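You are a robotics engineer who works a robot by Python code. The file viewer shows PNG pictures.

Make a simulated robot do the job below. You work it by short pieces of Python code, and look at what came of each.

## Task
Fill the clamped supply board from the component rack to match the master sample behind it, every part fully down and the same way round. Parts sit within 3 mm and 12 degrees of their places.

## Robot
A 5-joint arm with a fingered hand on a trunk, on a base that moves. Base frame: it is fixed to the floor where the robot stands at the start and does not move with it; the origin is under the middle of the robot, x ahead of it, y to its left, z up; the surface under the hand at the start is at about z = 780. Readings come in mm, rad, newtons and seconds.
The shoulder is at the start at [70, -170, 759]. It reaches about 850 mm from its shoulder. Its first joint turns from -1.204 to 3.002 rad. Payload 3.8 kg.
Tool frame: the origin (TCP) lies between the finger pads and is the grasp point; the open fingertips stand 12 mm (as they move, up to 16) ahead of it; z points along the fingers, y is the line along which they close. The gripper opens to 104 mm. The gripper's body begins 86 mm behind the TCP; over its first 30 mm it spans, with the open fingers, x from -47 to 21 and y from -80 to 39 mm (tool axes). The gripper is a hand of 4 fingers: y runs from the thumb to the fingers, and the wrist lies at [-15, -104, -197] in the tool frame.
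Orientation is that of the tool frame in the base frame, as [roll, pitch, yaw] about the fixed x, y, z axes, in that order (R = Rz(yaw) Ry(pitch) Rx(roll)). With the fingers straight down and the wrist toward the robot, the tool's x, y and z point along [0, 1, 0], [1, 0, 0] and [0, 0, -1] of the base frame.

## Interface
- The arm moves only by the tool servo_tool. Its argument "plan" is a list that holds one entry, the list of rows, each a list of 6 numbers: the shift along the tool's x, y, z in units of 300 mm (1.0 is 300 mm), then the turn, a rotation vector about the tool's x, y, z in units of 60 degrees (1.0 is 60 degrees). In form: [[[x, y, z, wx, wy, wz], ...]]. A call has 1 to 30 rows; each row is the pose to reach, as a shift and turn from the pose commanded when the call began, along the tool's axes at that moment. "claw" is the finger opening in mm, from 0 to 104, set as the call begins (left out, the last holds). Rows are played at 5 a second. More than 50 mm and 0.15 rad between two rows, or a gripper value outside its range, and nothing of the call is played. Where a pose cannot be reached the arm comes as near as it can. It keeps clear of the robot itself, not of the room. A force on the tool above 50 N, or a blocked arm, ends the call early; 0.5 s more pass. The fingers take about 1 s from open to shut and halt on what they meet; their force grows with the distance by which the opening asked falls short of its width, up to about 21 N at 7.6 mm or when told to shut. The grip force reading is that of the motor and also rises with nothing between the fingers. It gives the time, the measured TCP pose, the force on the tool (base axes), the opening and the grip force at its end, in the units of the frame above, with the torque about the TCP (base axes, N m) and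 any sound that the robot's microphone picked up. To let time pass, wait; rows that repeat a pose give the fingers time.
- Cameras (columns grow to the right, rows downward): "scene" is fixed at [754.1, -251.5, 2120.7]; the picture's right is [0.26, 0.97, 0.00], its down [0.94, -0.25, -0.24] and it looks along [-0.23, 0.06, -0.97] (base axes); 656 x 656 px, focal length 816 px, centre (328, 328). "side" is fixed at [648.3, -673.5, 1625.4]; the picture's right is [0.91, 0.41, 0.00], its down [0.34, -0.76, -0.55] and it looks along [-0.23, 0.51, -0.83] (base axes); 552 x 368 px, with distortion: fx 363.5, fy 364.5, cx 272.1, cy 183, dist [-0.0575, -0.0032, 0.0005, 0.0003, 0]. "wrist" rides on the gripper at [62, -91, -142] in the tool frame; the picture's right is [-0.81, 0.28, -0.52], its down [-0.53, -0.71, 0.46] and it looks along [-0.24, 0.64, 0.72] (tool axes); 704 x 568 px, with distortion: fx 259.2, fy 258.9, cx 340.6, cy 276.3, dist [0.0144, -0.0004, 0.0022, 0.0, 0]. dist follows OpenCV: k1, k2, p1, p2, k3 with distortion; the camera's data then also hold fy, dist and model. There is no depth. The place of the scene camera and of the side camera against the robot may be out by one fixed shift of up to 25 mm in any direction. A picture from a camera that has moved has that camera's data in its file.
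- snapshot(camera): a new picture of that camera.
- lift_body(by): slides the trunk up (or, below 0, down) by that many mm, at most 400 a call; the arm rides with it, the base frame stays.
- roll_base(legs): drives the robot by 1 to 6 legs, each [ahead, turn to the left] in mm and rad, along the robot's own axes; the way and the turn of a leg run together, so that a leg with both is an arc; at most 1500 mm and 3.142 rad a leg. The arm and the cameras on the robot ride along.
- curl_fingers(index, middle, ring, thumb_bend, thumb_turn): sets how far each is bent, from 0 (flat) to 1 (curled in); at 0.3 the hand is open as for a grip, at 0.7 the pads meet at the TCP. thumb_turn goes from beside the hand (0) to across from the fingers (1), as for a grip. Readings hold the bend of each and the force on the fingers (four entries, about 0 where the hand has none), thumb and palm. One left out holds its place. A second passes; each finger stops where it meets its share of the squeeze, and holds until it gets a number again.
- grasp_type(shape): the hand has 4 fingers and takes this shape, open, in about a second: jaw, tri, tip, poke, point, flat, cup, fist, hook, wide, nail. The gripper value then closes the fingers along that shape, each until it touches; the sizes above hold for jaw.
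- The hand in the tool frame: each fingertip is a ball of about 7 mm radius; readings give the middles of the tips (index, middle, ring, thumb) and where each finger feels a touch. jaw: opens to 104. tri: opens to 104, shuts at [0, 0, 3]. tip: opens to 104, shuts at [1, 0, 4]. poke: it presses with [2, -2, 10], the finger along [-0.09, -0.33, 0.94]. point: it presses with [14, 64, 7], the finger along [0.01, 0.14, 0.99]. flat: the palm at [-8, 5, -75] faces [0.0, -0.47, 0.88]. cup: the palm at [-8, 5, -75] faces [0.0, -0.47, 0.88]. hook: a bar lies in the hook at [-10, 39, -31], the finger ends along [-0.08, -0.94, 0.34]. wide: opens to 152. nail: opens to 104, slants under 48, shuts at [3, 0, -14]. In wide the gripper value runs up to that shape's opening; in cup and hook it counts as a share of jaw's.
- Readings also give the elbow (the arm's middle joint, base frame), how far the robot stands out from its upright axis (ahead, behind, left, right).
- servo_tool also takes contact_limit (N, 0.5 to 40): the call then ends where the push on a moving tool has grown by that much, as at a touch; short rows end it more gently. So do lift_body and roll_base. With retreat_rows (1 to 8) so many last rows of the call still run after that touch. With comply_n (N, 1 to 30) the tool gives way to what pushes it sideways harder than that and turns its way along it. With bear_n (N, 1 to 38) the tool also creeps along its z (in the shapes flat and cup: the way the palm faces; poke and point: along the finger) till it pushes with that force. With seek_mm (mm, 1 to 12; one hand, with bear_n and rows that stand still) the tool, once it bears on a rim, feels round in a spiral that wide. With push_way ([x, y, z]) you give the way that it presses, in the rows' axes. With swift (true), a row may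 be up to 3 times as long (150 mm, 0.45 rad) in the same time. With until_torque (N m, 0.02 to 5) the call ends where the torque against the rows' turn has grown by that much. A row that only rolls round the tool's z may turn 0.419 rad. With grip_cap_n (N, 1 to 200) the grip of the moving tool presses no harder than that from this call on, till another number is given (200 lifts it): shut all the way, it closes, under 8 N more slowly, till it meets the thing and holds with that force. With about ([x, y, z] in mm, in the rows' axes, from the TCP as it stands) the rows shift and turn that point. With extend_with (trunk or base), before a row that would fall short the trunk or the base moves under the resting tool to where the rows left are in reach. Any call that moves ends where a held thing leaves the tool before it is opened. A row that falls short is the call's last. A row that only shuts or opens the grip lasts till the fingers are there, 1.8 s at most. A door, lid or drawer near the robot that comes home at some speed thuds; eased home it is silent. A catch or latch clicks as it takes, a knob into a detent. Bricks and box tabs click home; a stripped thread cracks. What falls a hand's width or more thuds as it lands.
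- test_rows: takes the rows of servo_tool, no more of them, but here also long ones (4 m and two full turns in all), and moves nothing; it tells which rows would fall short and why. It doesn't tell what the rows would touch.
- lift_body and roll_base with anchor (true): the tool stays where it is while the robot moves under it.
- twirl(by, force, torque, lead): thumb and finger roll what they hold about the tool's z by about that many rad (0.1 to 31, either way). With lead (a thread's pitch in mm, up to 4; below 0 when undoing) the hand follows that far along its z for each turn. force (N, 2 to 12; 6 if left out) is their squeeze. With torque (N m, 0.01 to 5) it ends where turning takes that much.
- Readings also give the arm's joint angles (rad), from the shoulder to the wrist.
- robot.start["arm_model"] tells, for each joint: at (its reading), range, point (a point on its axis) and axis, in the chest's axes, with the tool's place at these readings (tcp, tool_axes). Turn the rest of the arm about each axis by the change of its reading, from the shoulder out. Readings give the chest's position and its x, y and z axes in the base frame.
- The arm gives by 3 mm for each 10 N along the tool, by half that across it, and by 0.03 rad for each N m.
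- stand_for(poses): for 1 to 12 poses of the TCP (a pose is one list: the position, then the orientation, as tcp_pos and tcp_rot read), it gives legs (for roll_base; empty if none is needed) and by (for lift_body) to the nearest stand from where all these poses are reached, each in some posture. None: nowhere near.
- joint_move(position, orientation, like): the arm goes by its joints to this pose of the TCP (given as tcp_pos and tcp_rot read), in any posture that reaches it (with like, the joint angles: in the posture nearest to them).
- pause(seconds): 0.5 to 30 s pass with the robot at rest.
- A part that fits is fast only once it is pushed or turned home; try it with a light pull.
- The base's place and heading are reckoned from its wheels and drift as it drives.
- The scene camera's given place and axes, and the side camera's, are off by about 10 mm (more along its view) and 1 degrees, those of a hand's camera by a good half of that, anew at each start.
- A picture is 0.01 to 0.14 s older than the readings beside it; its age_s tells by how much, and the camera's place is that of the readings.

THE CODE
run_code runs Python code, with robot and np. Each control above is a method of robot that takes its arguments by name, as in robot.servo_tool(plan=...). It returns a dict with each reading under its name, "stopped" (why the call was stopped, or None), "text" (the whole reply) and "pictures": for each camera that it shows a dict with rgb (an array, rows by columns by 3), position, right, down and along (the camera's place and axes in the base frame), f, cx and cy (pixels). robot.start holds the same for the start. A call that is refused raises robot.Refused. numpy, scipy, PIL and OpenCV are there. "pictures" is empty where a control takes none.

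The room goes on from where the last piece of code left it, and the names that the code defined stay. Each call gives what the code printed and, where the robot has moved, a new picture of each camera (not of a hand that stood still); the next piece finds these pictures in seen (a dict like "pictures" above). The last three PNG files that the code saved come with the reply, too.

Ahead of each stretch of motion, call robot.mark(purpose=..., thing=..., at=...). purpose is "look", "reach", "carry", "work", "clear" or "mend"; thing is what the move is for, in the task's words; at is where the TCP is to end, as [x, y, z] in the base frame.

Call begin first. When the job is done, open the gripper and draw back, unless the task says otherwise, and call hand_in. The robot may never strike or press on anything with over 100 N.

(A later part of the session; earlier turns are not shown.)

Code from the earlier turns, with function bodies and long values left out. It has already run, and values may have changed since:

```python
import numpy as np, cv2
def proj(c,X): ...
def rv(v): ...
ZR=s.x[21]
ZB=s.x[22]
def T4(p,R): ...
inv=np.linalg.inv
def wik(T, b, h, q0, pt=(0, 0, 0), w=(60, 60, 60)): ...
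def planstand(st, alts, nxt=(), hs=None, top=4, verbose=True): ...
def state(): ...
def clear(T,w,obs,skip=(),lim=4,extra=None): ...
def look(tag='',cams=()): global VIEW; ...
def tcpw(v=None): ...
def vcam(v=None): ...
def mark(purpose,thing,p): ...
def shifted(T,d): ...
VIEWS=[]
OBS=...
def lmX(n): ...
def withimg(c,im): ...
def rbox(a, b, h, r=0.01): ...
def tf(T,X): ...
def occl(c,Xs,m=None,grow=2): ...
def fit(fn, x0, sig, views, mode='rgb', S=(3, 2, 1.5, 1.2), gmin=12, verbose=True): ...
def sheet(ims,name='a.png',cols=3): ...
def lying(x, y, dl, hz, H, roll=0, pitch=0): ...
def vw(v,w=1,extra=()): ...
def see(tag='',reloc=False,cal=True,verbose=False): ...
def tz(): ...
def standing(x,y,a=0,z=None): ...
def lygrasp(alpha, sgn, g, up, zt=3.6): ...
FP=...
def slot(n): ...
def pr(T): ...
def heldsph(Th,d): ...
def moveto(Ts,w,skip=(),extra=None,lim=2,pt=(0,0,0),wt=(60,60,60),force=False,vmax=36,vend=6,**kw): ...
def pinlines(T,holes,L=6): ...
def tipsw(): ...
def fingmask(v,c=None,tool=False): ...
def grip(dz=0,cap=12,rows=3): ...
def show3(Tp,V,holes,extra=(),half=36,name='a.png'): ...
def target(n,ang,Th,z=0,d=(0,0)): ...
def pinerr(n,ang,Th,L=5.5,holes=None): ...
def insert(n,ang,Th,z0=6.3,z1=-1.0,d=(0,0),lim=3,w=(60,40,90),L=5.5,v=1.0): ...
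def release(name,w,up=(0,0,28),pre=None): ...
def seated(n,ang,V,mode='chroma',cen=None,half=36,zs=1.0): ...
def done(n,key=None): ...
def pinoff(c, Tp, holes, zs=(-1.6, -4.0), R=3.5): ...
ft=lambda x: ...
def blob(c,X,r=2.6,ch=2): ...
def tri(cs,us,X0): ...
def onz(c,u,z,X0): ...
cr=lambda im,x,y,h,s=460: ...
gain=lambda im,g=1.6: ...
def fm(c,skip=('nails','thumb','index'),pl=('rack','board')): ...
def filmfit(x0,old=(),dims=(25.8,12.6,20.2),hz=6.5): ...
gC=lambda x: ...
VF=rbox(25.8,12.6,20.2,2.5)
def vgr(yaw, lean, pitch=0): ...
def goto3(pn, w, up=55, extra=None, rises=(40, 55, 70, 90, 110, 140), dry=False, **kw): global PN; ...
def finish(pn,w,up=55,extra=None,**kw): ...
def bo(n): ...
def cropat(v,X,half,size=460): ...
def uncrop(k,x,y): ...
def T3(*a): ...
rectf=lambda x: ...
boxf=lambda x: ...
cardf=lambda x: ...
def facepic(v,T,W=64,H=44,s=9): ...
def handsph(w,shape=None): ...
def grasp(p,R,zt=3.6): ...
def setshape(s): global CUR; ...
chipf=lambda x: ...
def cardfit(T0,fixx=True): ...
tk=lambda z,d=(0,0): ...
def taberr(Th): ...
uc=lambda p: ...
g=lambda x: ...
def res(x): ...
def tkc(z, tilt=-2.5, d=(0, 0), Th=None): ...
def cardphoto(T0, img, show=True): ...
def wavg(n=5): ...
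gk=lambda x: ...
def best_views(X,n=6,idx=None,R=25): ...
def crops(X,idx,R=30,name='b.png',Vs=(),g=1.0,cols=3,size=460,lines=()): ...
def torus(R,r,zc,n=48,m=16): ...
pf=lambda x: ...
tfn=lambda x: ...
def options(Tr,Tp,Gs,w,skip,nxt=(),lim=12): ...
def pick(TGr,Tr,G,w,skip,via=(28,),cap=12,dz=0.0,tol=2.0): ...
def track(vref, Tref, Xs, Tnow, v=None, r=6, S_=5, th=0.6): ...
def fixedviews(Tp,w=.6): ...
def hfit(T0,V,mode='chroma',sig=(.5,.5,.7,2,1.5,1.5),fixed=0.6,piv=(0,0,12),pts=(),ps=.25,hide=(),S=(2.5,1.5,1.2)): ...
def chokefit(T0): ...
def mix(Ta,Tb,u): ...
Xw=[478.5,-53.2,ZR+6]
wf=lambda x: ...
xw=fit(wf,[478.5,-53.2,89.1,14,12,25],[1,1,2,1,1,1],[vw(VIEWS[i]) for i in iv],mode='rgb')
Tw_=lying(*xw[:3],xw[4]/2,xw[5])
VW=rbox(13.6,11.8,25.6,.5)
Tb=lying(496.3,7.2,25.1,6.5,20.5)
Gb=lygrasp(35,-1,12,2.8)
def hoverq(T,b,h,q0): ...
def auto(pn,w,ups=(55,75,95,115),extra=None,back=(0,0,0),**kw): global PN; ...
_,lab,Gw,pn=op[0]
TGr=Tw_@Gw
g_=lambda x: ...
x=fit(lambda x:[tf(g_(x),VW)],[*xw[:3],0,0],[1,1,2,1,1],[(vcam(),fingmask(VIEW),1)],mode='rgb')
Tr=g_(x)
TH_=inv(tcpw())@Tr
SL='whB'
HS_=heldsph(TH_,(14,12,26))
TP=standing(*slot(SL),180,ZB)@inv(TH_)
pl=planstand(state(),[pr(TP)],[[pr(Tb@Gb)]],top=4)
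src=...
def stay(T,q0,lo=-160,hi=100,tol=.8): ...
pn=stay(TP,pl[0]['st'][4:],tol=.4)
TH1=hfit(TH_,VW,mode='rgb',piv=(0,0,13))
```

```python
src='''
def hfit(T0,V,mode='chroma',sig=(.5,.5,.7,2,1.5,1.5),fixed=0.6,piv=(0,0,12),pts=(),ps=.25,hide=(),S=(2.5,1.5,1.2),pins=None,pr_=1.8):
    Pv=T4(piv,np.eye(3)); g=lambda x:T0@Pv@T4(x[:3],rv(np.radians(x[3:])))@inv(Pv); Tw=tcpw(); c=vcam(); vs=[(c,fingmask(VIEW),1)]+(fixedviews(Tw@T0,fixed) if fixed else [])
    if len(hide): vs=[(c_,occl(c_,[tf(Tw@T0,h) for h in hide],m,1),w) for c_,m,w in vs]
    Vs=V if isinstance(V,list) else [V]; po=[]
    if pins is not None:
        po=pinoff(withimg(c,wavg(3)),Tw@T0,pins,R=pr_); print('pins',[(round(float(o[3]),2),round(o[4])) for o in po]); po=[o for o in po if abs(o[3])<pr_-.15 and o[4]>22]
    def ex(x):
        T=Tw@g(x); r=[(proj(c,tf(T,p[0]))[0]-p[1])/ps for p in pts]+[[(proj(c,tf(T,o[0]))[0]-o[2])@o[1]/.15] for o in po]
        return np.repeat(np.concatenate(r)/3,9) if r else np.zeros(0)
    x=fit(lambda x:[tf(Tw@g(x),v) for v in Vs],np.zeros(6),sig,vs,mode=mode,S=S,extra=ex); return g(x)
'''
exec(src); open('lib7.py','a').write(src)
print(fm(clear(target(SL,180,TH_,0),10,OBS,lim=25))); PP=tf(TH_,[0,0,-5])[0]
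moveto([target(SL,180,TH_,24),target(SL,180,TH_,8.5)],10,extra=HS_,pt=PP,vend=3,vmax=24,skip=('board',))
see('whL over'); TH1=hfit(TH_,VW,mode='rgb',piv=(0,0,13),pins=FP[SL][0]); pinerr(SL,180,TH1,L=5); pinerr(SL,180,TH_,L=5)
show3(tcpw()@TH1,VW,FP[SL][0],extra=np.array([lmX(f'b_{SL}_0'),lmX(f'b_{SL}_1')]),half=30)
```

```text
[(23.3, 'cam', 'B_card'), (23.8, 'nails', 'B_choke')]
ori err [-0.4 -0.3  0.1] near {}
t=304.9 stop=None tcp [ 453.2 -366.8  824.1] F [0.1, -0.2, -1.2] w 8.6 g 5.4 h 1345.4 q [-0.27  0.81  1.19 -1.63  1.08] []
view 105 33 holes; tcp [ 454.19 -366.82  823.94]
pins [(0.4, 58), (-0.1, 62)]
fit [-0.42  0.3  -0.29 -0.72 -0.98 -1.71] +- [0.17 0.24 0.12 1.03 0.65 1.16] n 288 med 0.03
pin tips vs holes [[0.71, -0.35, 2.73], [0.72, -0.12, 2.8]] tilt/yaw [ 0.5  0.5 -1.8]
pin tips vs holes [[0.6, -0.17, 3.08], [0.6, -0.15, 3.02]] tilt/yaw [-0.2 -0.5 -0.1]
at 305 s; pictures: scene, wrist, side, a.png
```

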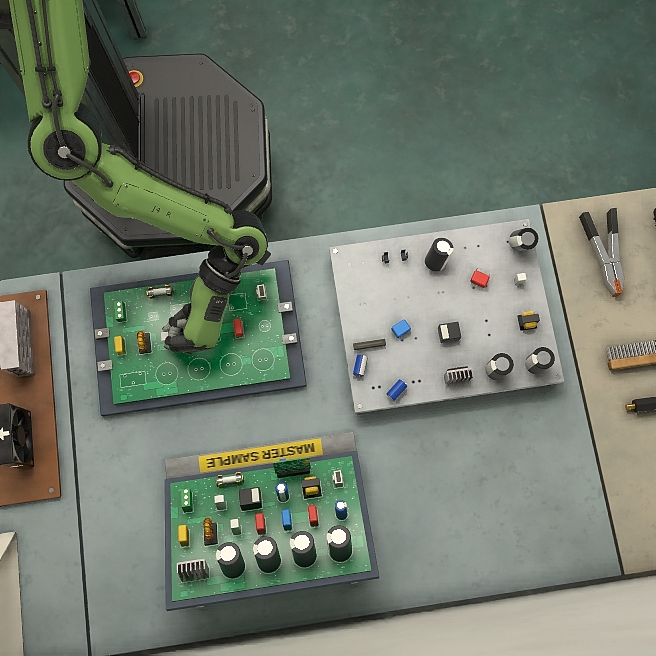

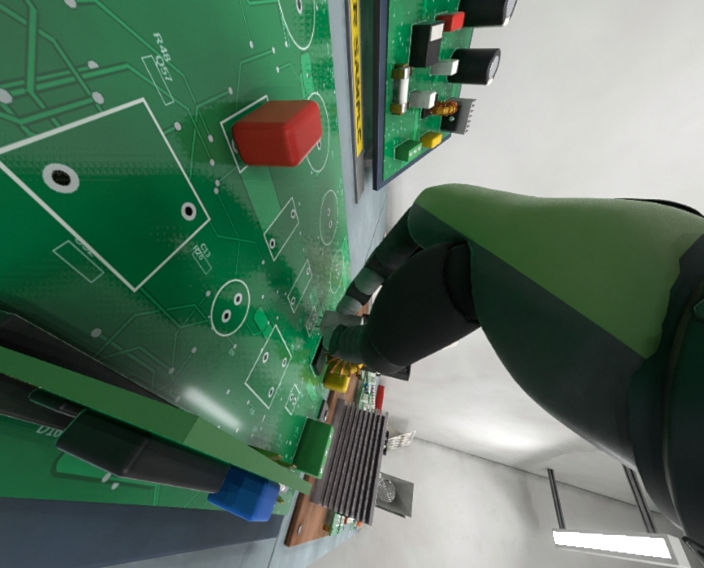

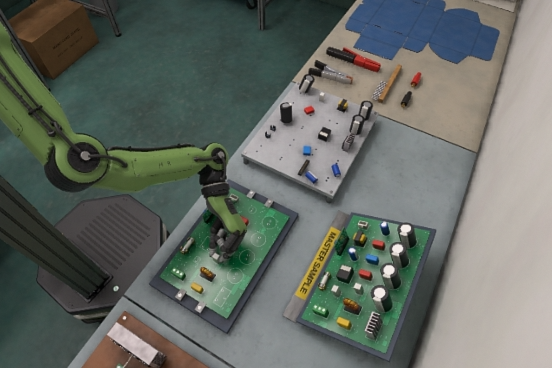

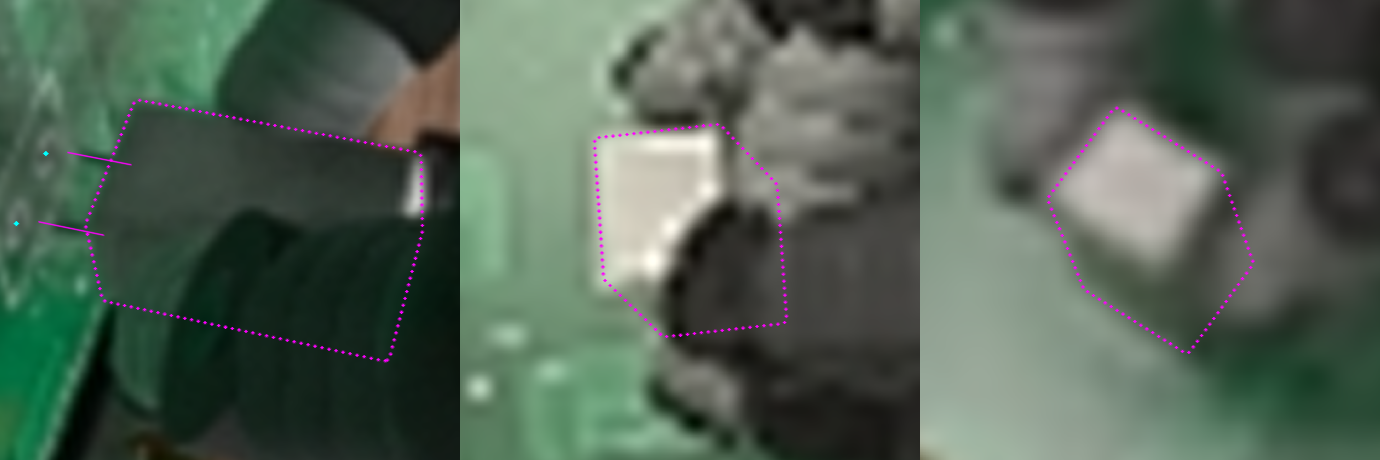

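```python
TH_=mix(TH_,TH1,.5); mark('work','white box part',target(SL,180,TH_,0)[:3,3])
insert(SL,180,TH_,z0=6.3,L=5,z1=-2.5,lim=4); see('whL in'); TH1=hfit(TH_,VW,mode='rgb',piv=(0,0,13)); e=pinerr(SL,180,TH1,L=0)
assert e[:,2].max()<1.0
release('white box part',21,up=(0,0,42),pre=0.7); done(SL); seated(SL,180,VW,mode='rgb',half=30)
```

```text
t=307.9 stop=stopped in row 13: the force on the tool changed by as much as was asked; the commanded pose now lies on the row's line, as far along as the tool got tcp [ 452.9 -366.5  814.8] F [0.9, -0.9, 1.4] w 9.5 g 9.4 h 1345.3 q [-0.27  0.8   1.18 -1.6   1.07] [('stopped in row 13', "the force on the tool changed by as much as was asked; the commanded pose now lies on the row's line, as far along as the tool got")]
  ff [9.7, 0.0, 0.0, 0.0, 9.1, 0.0] tips [0.6, 9.9, 4.7] [0.9, -12.9, 3.6] touch [[1.4, 5.9, 3.4], None, None, [0.5, -7.7, 3.2]] meanF None
view 106 31 holes; tcp [ 452.9  -366.24  815.45]
fit [-0.12 -0.11  0.93  0.55  0.52 -0.15] +- [0.18 0.24 0.1  0.96 0.66 1.27] n 263 med 0.01
pin tips vs holes [[-0.57, 0.51, 0.28], [-0.57, 0.53, 0.35]] tilt/yaw [ 0.3  0.5 -0.2]
t=310.0 stop=None tcp [ 451.8 -366.8  858.2] F [0.1, 0.6, 0.1] w 22.0 g 0.1 h 1345.4 q [-0.33  0.86  1.33 -1.74  1.08] []
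view 107 42 holes; tcp [ 452.9  -366.    858.31]
fit [-0.78  0.75  0.48  0.3   0.45  0.14] +- [0.19 0.3  0.14 0.9  0.58 1.09] n 318 med 0.04
at 310 s; pictures: scene, wrist, side, a.png
```

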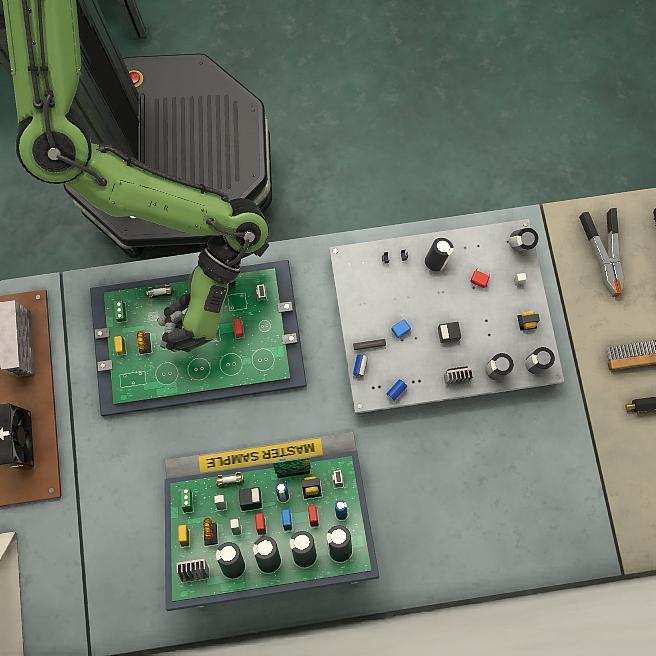

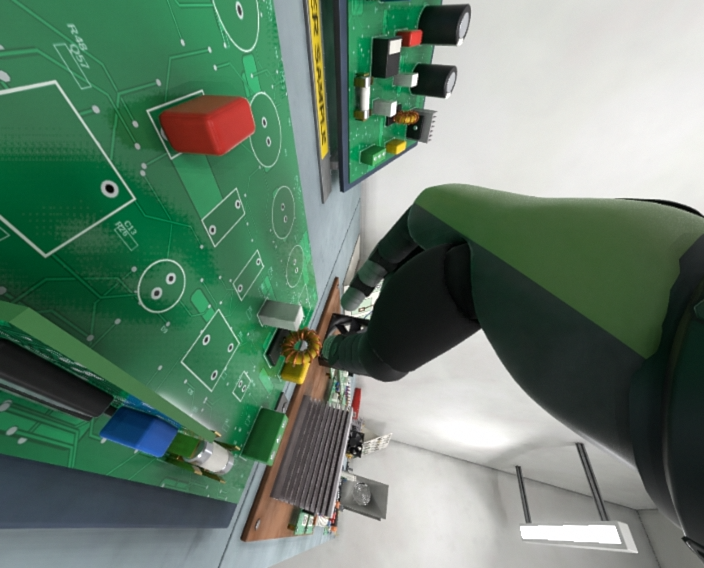

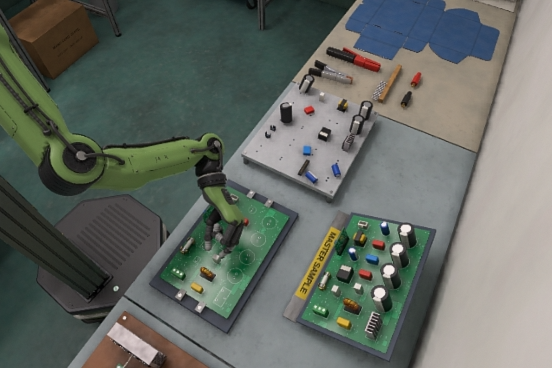

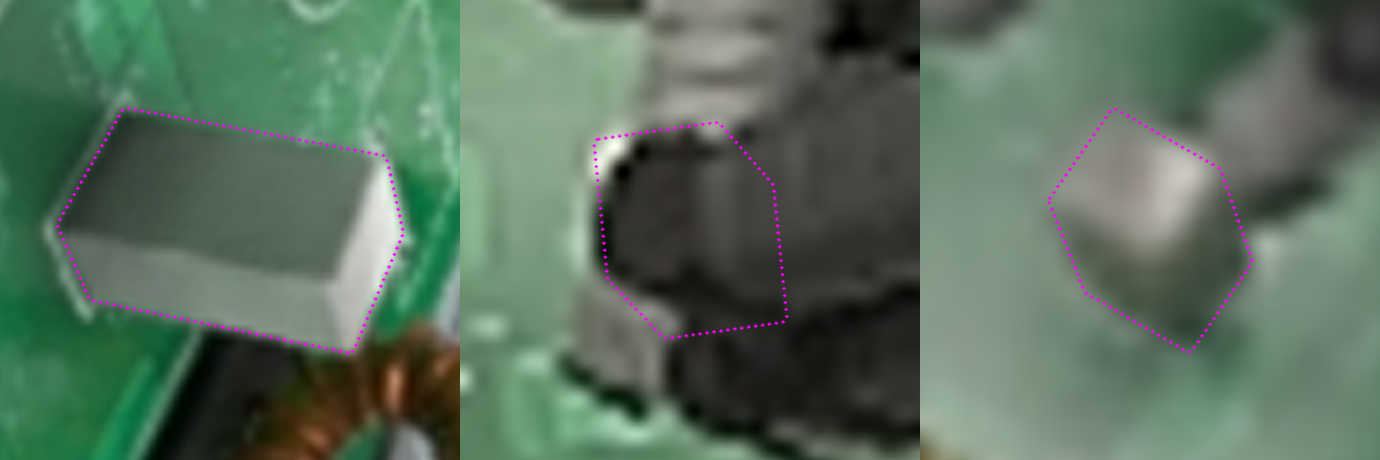

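```python
def refit(x0,X,n=6,dims=(25.8,12.6,20.2)):
    iv=best_views(X,n,idx=range(43,len(VIEWS)),R=20); V=rbox(*dims,2.5); g=lambda x:lying(x[0],x[1],x[2],6.5,dims[2])
    x=fit(lambda x:[tf(g(x),V)],x0,[2,2,4],[vw(VIEWS[i]) for i in iv],mode='chroma'); print(iv); return x,g(x),iv
xrb,Trb,iv1=refit([432.3,149.2,146.3],[432.3,149.2,ZR+6]); xb_,Tb,iv2=refit([496.3,7.2,25.1],[496.3,7.2,ZR+6])
crops([432.3,149.2,ZR+6],iv1[:3],R=24,Vs=[tf(Trb,VF)],lines=pinlines(Trb,FP['yel'][0],5),name='a.png',size=360)
print('redB'); o1=options(Trb,standing(*slot('red1'),180,ZB),[(a,lygrasp(a,-1,12,2.8)) for a in(30,35,40)],35,('redB',),[[pr(Tb@Gb)]],lim=14)
print('blue'); o2=options(Tb,standing(*slot('blue'),180,ZB),[(a,lygrasp(a,-1,12,2.8)) for a in(30,35,40)],35,('blue',),[[pr(Trb@Gb)]],lim=14)
```

```text
fit [432.52 149.2  146.11] +- [0.02 0.02 0.13] n 614 med 0.13
[95, 66, 46, 103, 43, 53]
fit [496.56   7.55  25.03] +- [0.02 0.02 0.16] n 619 med 0.12
[66, 83, 73, 71, 103, 45]
redB
30 c=13.02 leg 320,14 h 1345 [-0.7   1.02  0.62  0.82  1.9 ] [] []
35 c=13.76 leg 144,14 h 1225 [-0.7   1.36  0.87  0.63  2.28] [] []
40 c=12.75 leg 450,0 h 1345 [-0.77  1.    0.81  0.95  1.82] [(13.0, 'ring', 'rack')] []
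blue
30 blocked [(0.1, 'index', 'rsock'), (2.2, 'nails', 'rsock')] [(9.9, 'middle', 'B_red2'), (12.2, 'thumb', 'B_red2')]
35 blocked [(0.1, 'index', 'rsock'), (2.2, 'nails', 'rsock')] [(12.6, 'middle', 'B_red2'), (13.3, 'thumb', 'B_red2')]
40 blocked [(0.1, 'index', 'rsock'), (2.3, 'nails', 'rsock')] []
at 310 s; pictures: a.png
```

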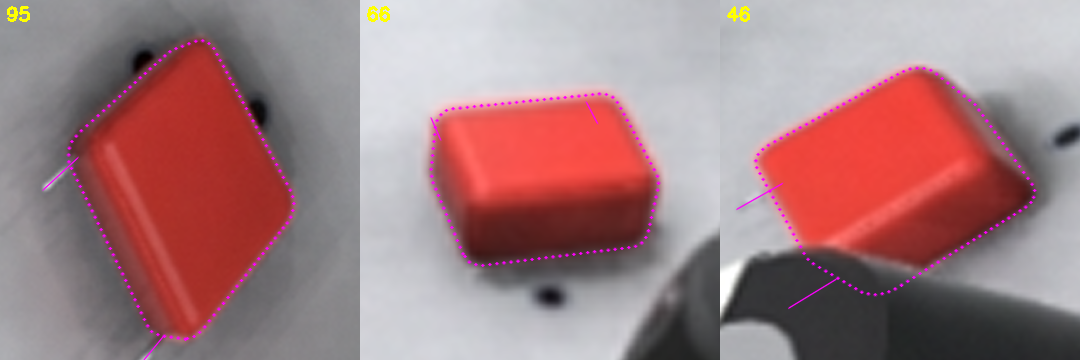

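```python
_,lab,Gr,pn=o1[0]; print(lab); TGr=Trb@Gr
mark('reach','red film capacitor',TGr[:3,3]); auto(pn,35,ups=(50,70,90,110),claw=35)
crops([432.3,149.2,ZR+6],(VIEW['i'],),R=30,Vs=[tf(Trb,VF)],lines=pinlines(Trb,FP['yel'][0],5))
```

```text
40
rows 20 dh 0 arm path ({}, (100, 'B_card')) min sv 0.22 drive ({('nails', 'capD'): 5.5, ('thumb', 'capD'): 7.6}, (124, 'elA'), -144) end [436. 147. 889.] []
rows 21 dh 0 arm path ({}, (101, 'B_card')) min sv 0.22 drive ({('nails', 'capD'): 18.6}, (135, 'sink'), -144) end [436. 147. 909.] []
rows 21 dh 0 arm path ({}, (103, 'B_card')) min sv 0.22 drive ({}, (144, 'sink'), -144) end [436. 147. 928.] []
t=314.7 stop=None tcp [ 399.  -307.5  928.4] F [0.7, -1.0, 0.4] w 34.1 g 0.1 h 1345.4 q [-0.84  1.16  0.72  1.32  1.97] []
t=317.2 stop=None tcp [431.8 145.4 926.1] F [-0.7, -0.5, 0.2] w 34.1 g 0.0 h 1345.0 q [-0.84  1.16  0.73  1.32  1.97] []
base [-147.2   14. ] 85.73
relocate score 3.8/6 shift [-2.   -3.25] deg 0.0
view 108 5 holes; tcp [433.99 149.1  926.22]
stand [-145.   17.] 85.7 planned [-144.   21.] 85.2
residual [0. 0. 0.]
at 317 s; pictures: scene, wrist, side, b.png
```

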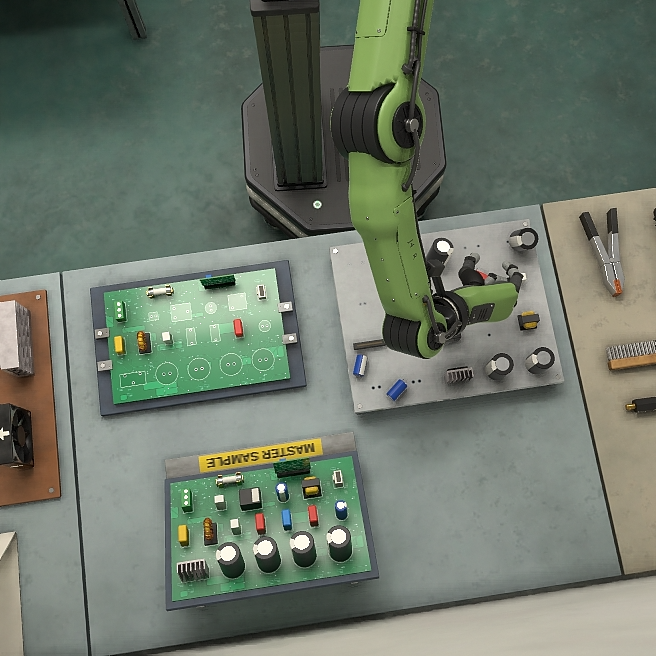

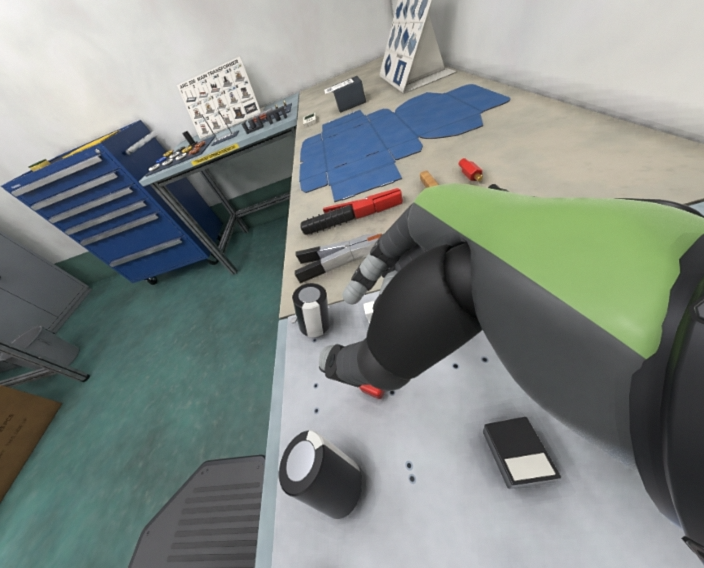

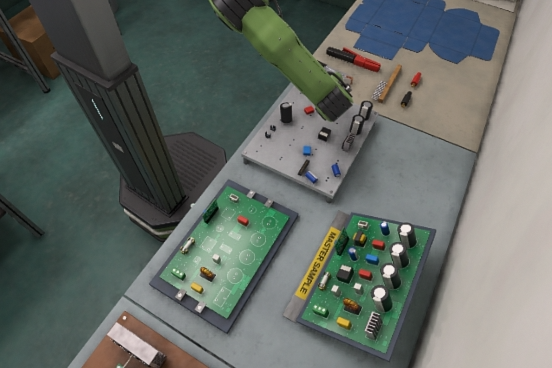

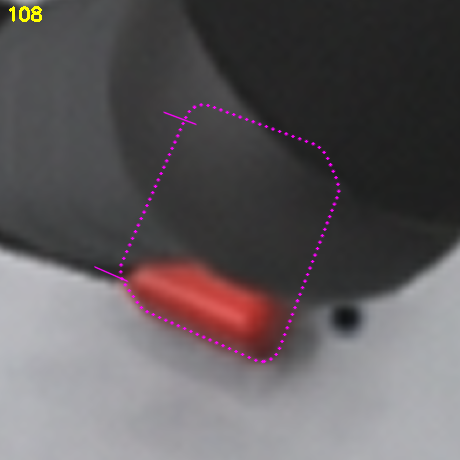

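```python
moveto([shifted(TGr,[0,0,55]),shifted(TGr,[0,0,22])],35,pt=(0,0,3.6),skip=('redB',),vend=4); see('redB hover')
pick(TGr,Trb,Gr,35,('redB',),via=(12,),dz=-0.2)
x,Tr=filmfit(xrb); TH_=inv(tcpw())@Tr; print(inv(TH_).round(2)[:3])
SL='red1'; OBS.pop('redB'); HS_=heldsph(TH_,(26,13,21)); TP=standing(*slot(SL),180,ZB)@inv(TH_); print(fm(clear(TP,35,OBS,lim=14))); pl=planstand(state(),[pr(TP)],[[pr(Tb@Gb)]],top=4)
```

```text
ori err [0.4 3.1 3. ] near {}
t=318.9 stop=None tcp [436.  144.5 860.4] F [0.8, -1.4, 0.2] w 34.1 g 0.1 h 1344.3 q [-0.79  1.04  0.78  1.05  1.87] []
view 109 5 holes; tcp [435.69 145.04 860.79]
near {}
goal err [ 0.  0. -0.] deg [0.  0.2 0.2] q [-0.77  1.    0.8   0.95  1.82]
t=320.7 stop=None tcp [437.4 147.  838.6] F [1.2, 0.5, 0.0] w 34.1 g 0.1 h 1344.3 q [-0.77  1.    0.8   0.95  1.83] []
  ff [0.0, 0.0, 0.0, 0.0, 0.2, 0.1] tips [0.0, 24.6, 3.7] [0.3, -24.9, 3.8] touch None meanF None
view 110 5 holes; tcp [436.7  147.06 838.6 ]
grasp off [-0.54 -0.04  0.45] [ 0.2 -0.2 -0.2]
t=322.4 stop=None tcp [437.3 147.1 838.7] F [-1.0, -0.2, 0.8] w 22.4 g 11.7 h 1344.3 q [-0.77  1.    0.8   0.95  1.83] []
  ff [10.8, 0.0, 0.1, 0.0, 10.8, 0.0] tips [1.5, 17.5, 4.8] [-0.5, -17.8, 3.3] touch [[-0.1, 12.9, 4.0], None, None, [0.4, -14.0, 3.3]] meanF [-0.19, -0.2, 0.4]
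view 111 5 holes; tcp [436.66 147.13 838.67]
tips [[442.8, 164.0, 9.3], [425.4, 133.3, 9.3]]
fit [432.85 149.83 147.66] +- [0.05 0.07 0.38] n 161 med 0.02
pins [(np.float64(0.2), 37), (np.float64(0.4), 23)]
[[-0.02 -1.   -0.01  0.25]
 [-0.64  0.    0.77 -5.62]
 [-0.77  0.02 -0.64 14.77]]
[]
c=6.46 alt0 leg -241,-12.0 base -188,-222,74 h 1344 q [-0.53  0.87  1.33 -1.44  1.19] k 2.3 kz 2.2 e 0.00 detour 10
c=6.60 alt0 leg -414,-0.0 base -177,-398,86 h 1344 q [-0.29  0.8   1.21 -1.62  1.14] k 2.4 kz 2.0 e 0.00 detour 16
c=6.85 alt0 leg -208,-6.0 base -172,-191,80 h 1384 q [-0.64  0.8   1.18 -1.28  1.33] k 2.1 kz 2.1 e 0.00 detour 3
c=7.20 alt0 leg -293,-14.0 base -203,-272,72 h 1304 q [-0.4   0.9   1.41 -1.59  1.07] k 2.5 kz 2.1 e 0.00 detour 35
at 322 s; pictures: scene, wrist, side, a.png
```

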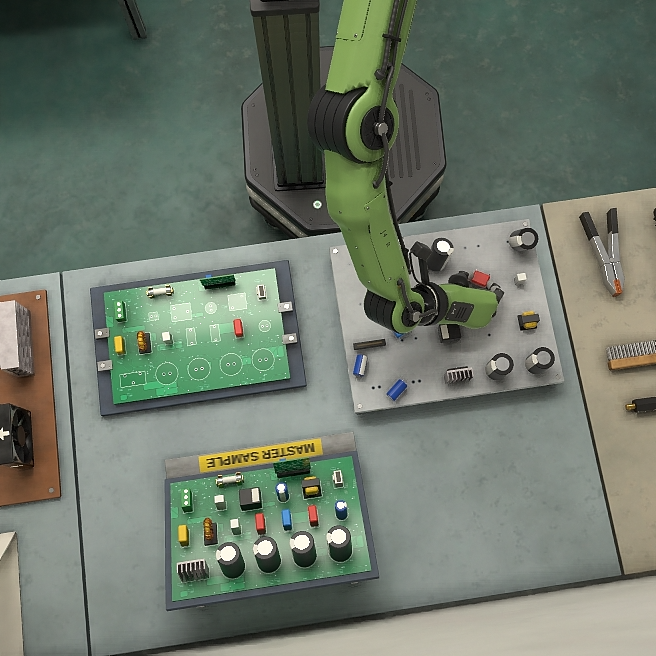

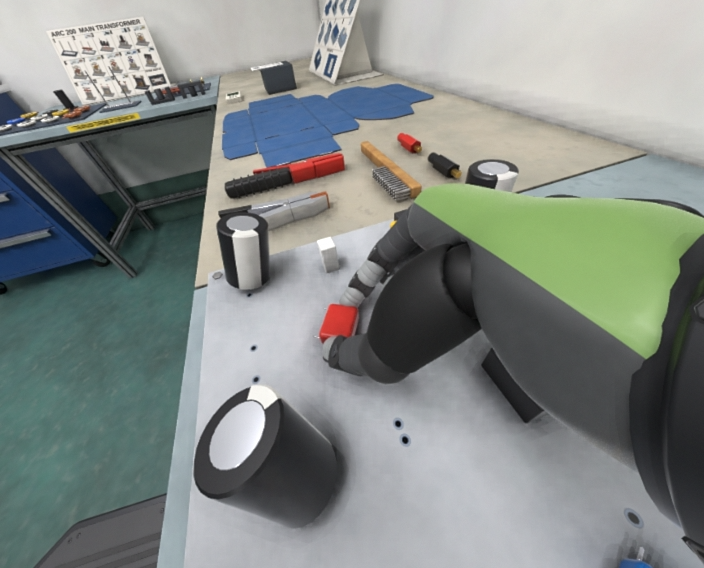

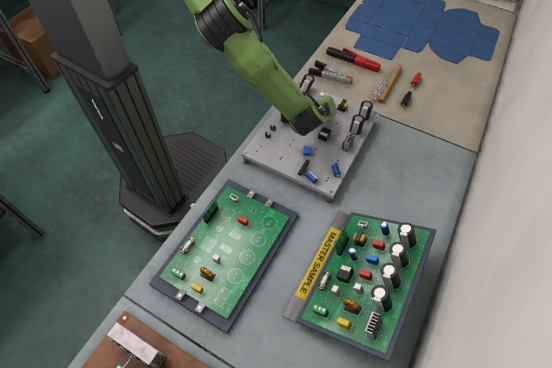

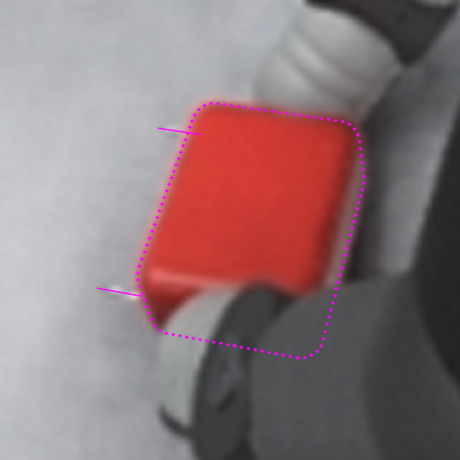

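```python
mark('carry','red film capacitor',TP[:3,3]); auto(pl[0],23,ups=(45,65,85,105),extra=HS_,back=(0,0,50))
TH1=hfit(TH_,VF,pins=FP[SL][0]); show3(tcpw()@TH1,VF,FP[SL][0],half=36)
```

```text
rows 22 dh 0 arm path ({('cam', 'capC'): (0.6, 17)}, (50, 'capC')) min sv 0.22 drive ({('held', 'blue'): -0.2, ('cam', 'capC'): 8.4, ('held', 'rack'): 12.8, ('index', 'relay'): 15.3, ('nails', 'blue'): 8.9, ('thumb', 'blue'): 9.5, ('index', 'blue'): 15.2, ('cam', 'capD'): -16.3, ('held', 'rsock'): 4.9, ('nails', 'rsock'): 16.9, ('index', 'rsock'): 17.3, ('nails', 'elA'): 12.4, ('index', 'elA'): 14.5, ('held', 'elA'): 17.7, ('held', 'B_red2'): 19.1}, (41, 'capD'), -145) end [ 452. -329.  860.] []
rows 22 dh 0 arm path ({}, (60, 'capC')) min sv 0.22 drive ({('cam', 'capC'): 12.4, ('held', 'blue'): 19.9, ('cam', 'capD'): -5.4}, (52, 'capD'), -145) end [ 452. -329.  880.] []
rows 22 dh 0 arm path ({}, (69, 'capC')) min sv 0.22 drive ({('cam', 'capC'): 18.3, ('cam', 'capD'): 5.0}, (62, 'capD'), -145) end [ 452. -329.  900.] []
rows 22 dh 0 arm path ({}, (77, 'capC')) min sv 0.22 drive ({('cam', 'capD'): 15.0}, (71, 'capD'), -145) end [ 452. -329.  920.] []
rise 90 drive ({}, (145, 'sink'), -145) hand after drive [ 408. -216.  929.]
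t=324.1 stop=None tcp [435.6 145.8 929.6] F [-0.3, 0.4, 0.1] w 22.4 g 11.7 h 1344.0 q [-0.83  1.16  0.7   1.34  1.99] []
t=326.3 stop=None tcp [ 408.7 -211.1  929.7] F [-0.4, 0.4, -0.3] w 22.4 g 11.8 h 1343.7 q [-0.83  1.16  0.7   1.34  1.99] []
base [-188.4 -218.9] 74.05
relocate score 15.7/21 shift [0.   7.25] deg 0.5
view 112 34 holes; tcp [ 408.37 -217.83  929.65]
rows 20 ({}, (107, 'B_card')) min sv 0.21
t=330.6 stop=None tcp [ 452.5 -329.9  870.9] F [0.4, 0.2, 0.4] w 22.4 g 12.0 h 1343.4 q [-0.66  0.97  1.52 -1.61  1.28] []
view 113 50 holes; tcp [ 452.79 -329.5   870.65]
stand [-188. -221.] 73.6 planned [-188. -222.] 73.7
residual [-0. -0.  0.]
pins [(1.7, 17), (0.7, 58)]
fit [ 0.05 -0.19 -0.12 -2.1   0.81 -0.85] +- [0.18 0.19 0.15 1.09 0.78 1.11] n 288 med 0.03
at 331 s; pictures: scene, wrist, side, a.png
```

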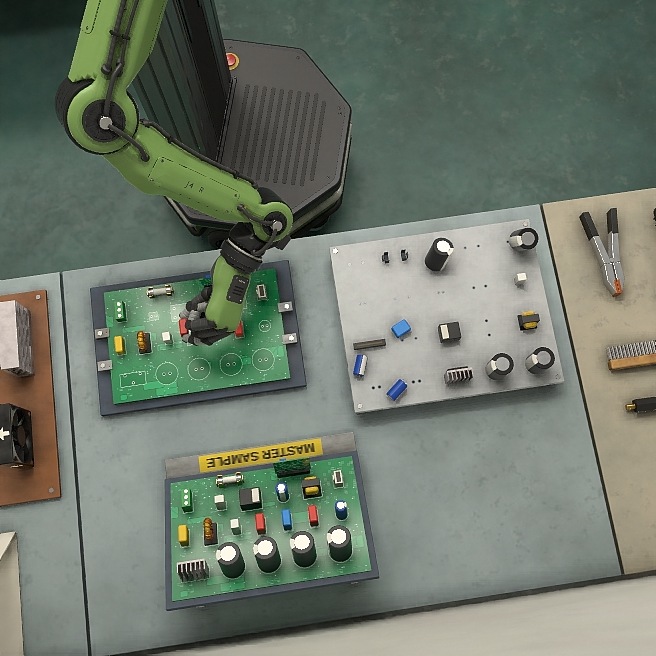

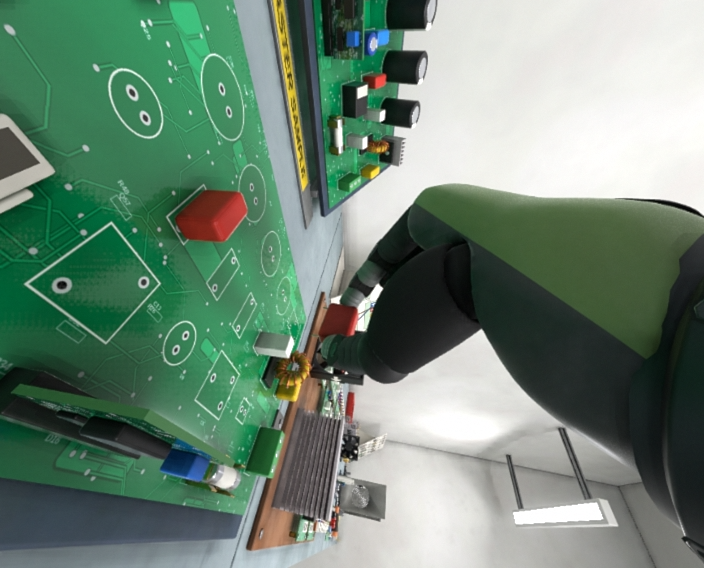

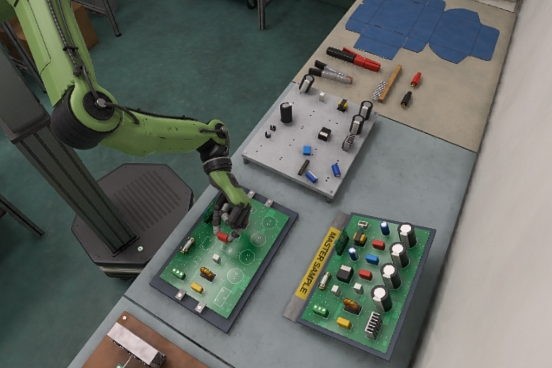

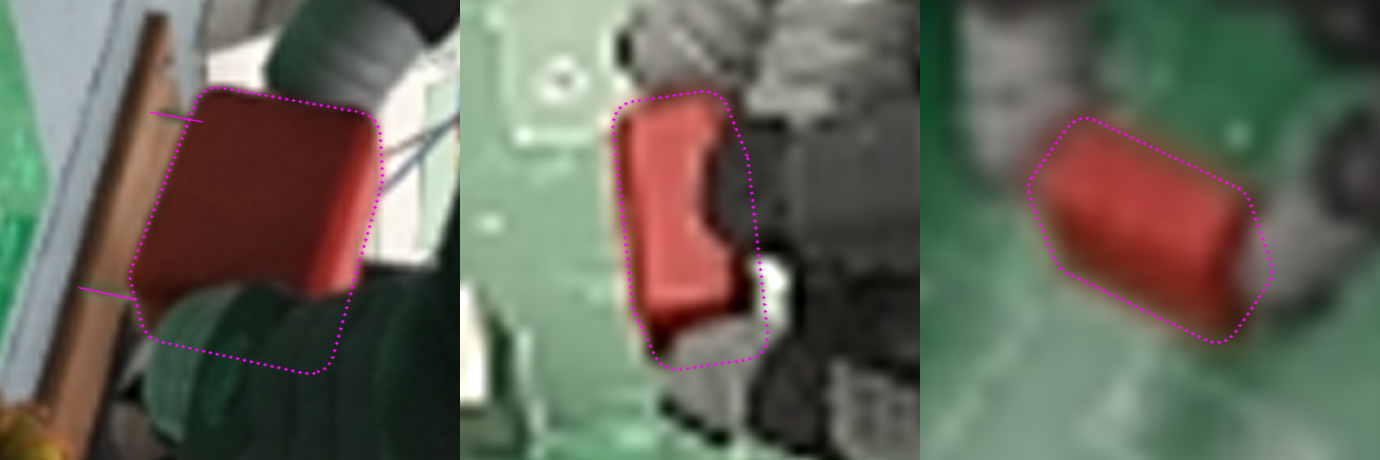

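```python
TH_=mix(TH_,TH1,.5); PP=tf(TH_,[0,0,-5.5])[0]
moveto([target(SL,180,TH_,28),target(SL,180,TH_,9)],23,extra=HS_,pt=PP,vend=3,vmax=26,skip=('board',))
see('redB over'); TH1=hfit(TH_,VF,pins=FP[SL][0]); pinerr(SL,180,TH1); pinerr(SL,180,TH_)
show3(tcpw()@TH1,VF,FP[SL][0],extra=np.array([lmX(f'b_{SL}_0'),lmX(f'b_{SL}_1')]),half=36)
```

```text
ori err [-0.4 -0.5  0.2] near {}
t=332.5 stop=None tcp [ 451.4 -330.6  823.9] F [0.5, -0.5, 0.3] w 22.2 g 12.4 h 1343.4 q [-0.55  0.88  1.36 -1.46  1.18] []
view 114 37 holes; tcp [ 451.78 -329.03  823.79]
pins [(0.3, 70), (0.2, 93)]
fit [ 0.21 -0.07  0.13 -2.46 -0.09 -0.37] +- [0.18 0.22 0.1  0.9  0.46 0.62] n 313 med 0.02
pin tips vs holes [[-0.65, 1.11, 3.27], [-0.65, 1.11, 3.16]] tilt/yaw [ 2.1 -0.3  0. ]
pin tips vs holes [[-0.41, 0.36, 3.15], [-0.41, 0.21, 2.99]] tilt/yaw [-0.4 -0.4  0.4]
at 332 s; pictures: scene, wrist, side, a.png
```

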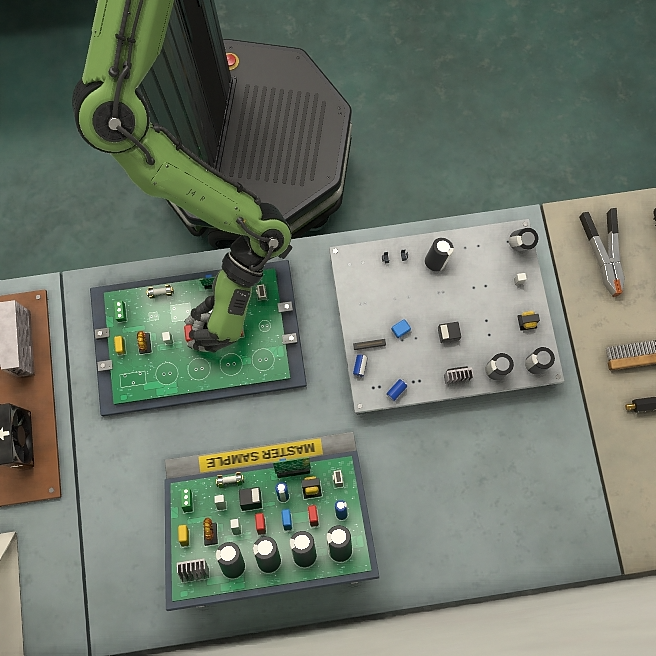

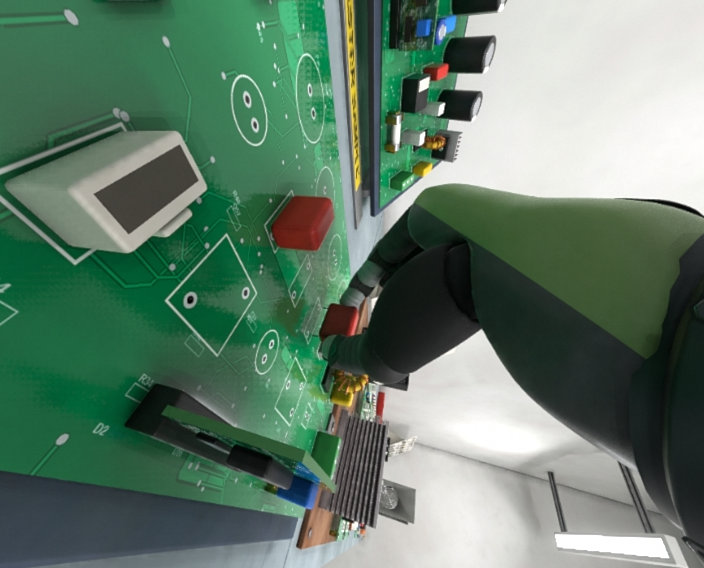

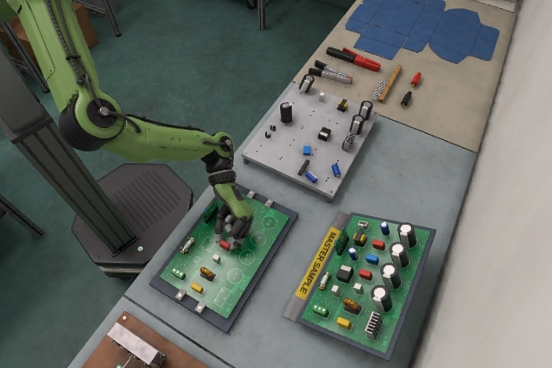

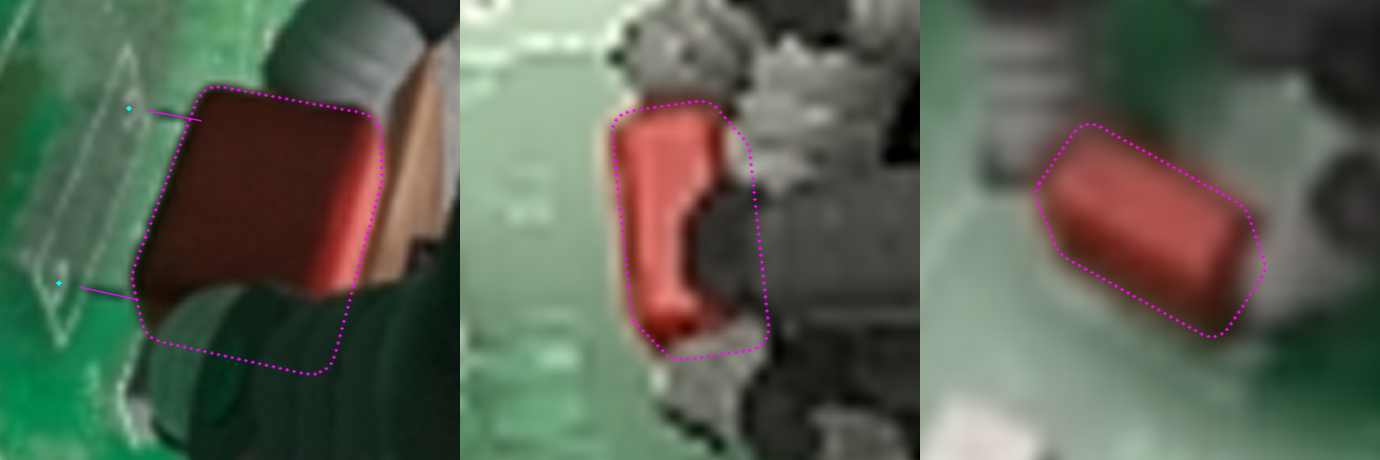

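```python
def cmp(i,j,cx=340,cy=322,h=30,g=(1,2.2),name='a.png'):
    ims=[gain(cr(VIEWS[k]['c']['rgb'],cx,cy,h,660),g_) for k,g_ in zip((i,j),g)]
    for im in ims:
        for t in range(0,660,55): im[t,::6]=(255,0,255); im[::6,t]=(255,0,255)
    sheet(ims,name)
cmp(111,114)
```

```text
at 332 s; pictures: a.png
```

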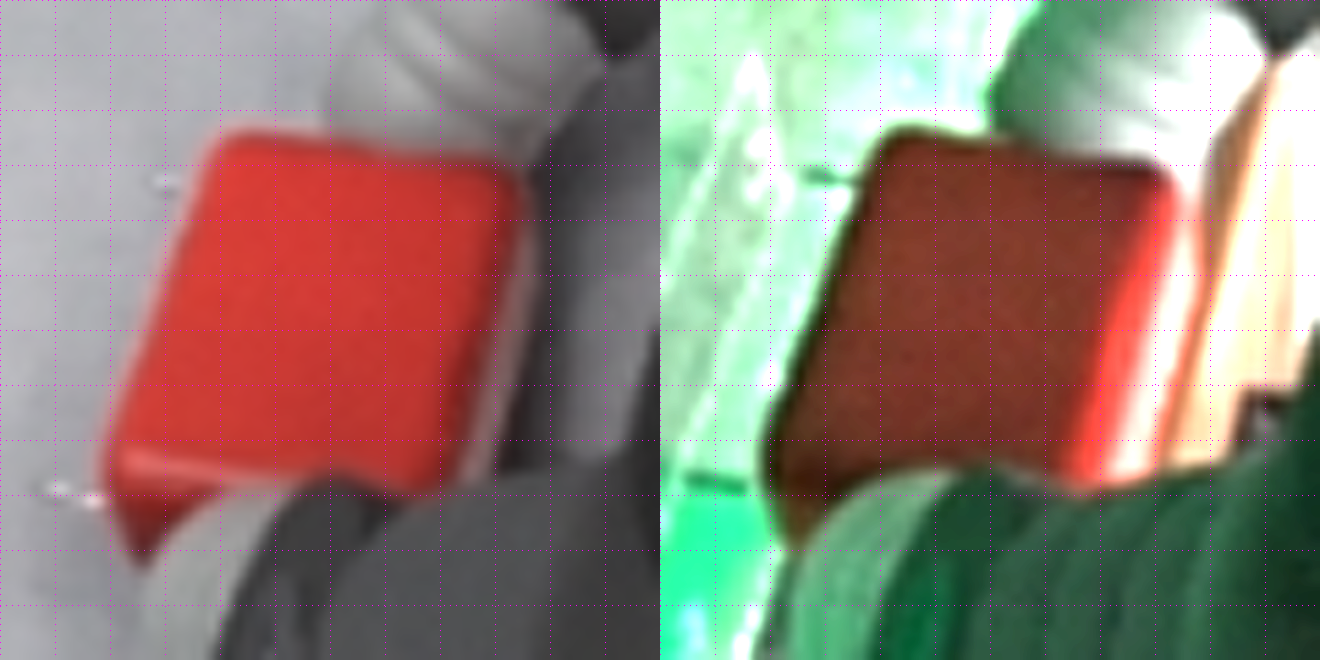

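```python
src='''
def seat(SL,ang,Th,name,V,w,L=5.5,mode='chroma',piv=(0,0,12),up=42,z0=6.5,lim=4,half=36,chk=None):
    mark('work',name,target(SL,ang,Th,0)[:3,3])
    insert(SL,ang,Th,z0=z0,L=L,z1=-2.5,lim=lim); see(name+' in'); T1=hfit(Th,V,mode=mode,piv=piv,sig=(.5,.5,1.5,2,1.5,1.5)) if chk is None else chk(Th); e=pinerr(SL,ang,T1,L=0)
    if e[:,2].mean()>1.2: print('NOT DOWN'); show3(tcpw()@T1,V,FP[SL][0],half=half); return T1
    release(name,w,up=(0,0,up),pre=0.7); done(SL); seated(SL,ang,V,mode='rgb',half=half)
'''
exec(src); open('lib7.py','a').write(src)
TH_=mix(TH_,TH1,.45); seat(SL,180,TH_,'red film capacitor',VF,34)
```

```text
t=335.6 stop=stopped in row 13: the force on the tool changed by as much as was asked; the commanded pose now lies on the row's line, as far along as the tool got tcp [ 451.6 -330.1  814.8] F [0.3, -0.2, 1.3] w 22.2 g 11.7 h 1343.4 q [-0.51  0.86  1.31 -1.44  1.14] [('stopped in row 13', "the force on the tool changed by as much as was asked; the commanded pose now lies on the row's line, as far along as the tool got")]
  ff [11.2, 0.0, 0.0, 0.1, 11.0, 0.1] tips [0.1, 16.7, 3.5] [0.4, -18.4, 2.1] touch [[-0.6, 14.8, 4.3], None, None, [-0.7, -12.8, 3.1]] meanF None
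view 115 30 holes; tcp [ 452.57 -329.25  815.37]
fit [ 0.14  0.03  0.79 -2.12 -0.22 -0.54] +- [0.19 0.22 0.11 1.14 0.59 1.16] n 292 med 0.02
pin tips vs holes [[-0.38, 0.52, 0.76], [-0.37, 0.88, 1.29]] tilt/yaw [ 2.5  1.3 -1. ]
t=337.8 stop=None tcp [ 453.9 -330.6  857.3] F [-0.2, -0.2, 0.0] w 33.5 g 0.1 h 1343.4 q [-0.61  0.94  1.46 -1.58  1.2 ] []
view 116 43 holes; tcp [ 453.62 -329.64  857.54]
fit [ 0.25 -0.1   0.69 -0.01 -0.93  3.31] +- [0.17 0.29 0.11 1.03 0.48 0.9 ] n 340 med 0.03
at 338 s; pictures: scene, wrist, side, a.png
```

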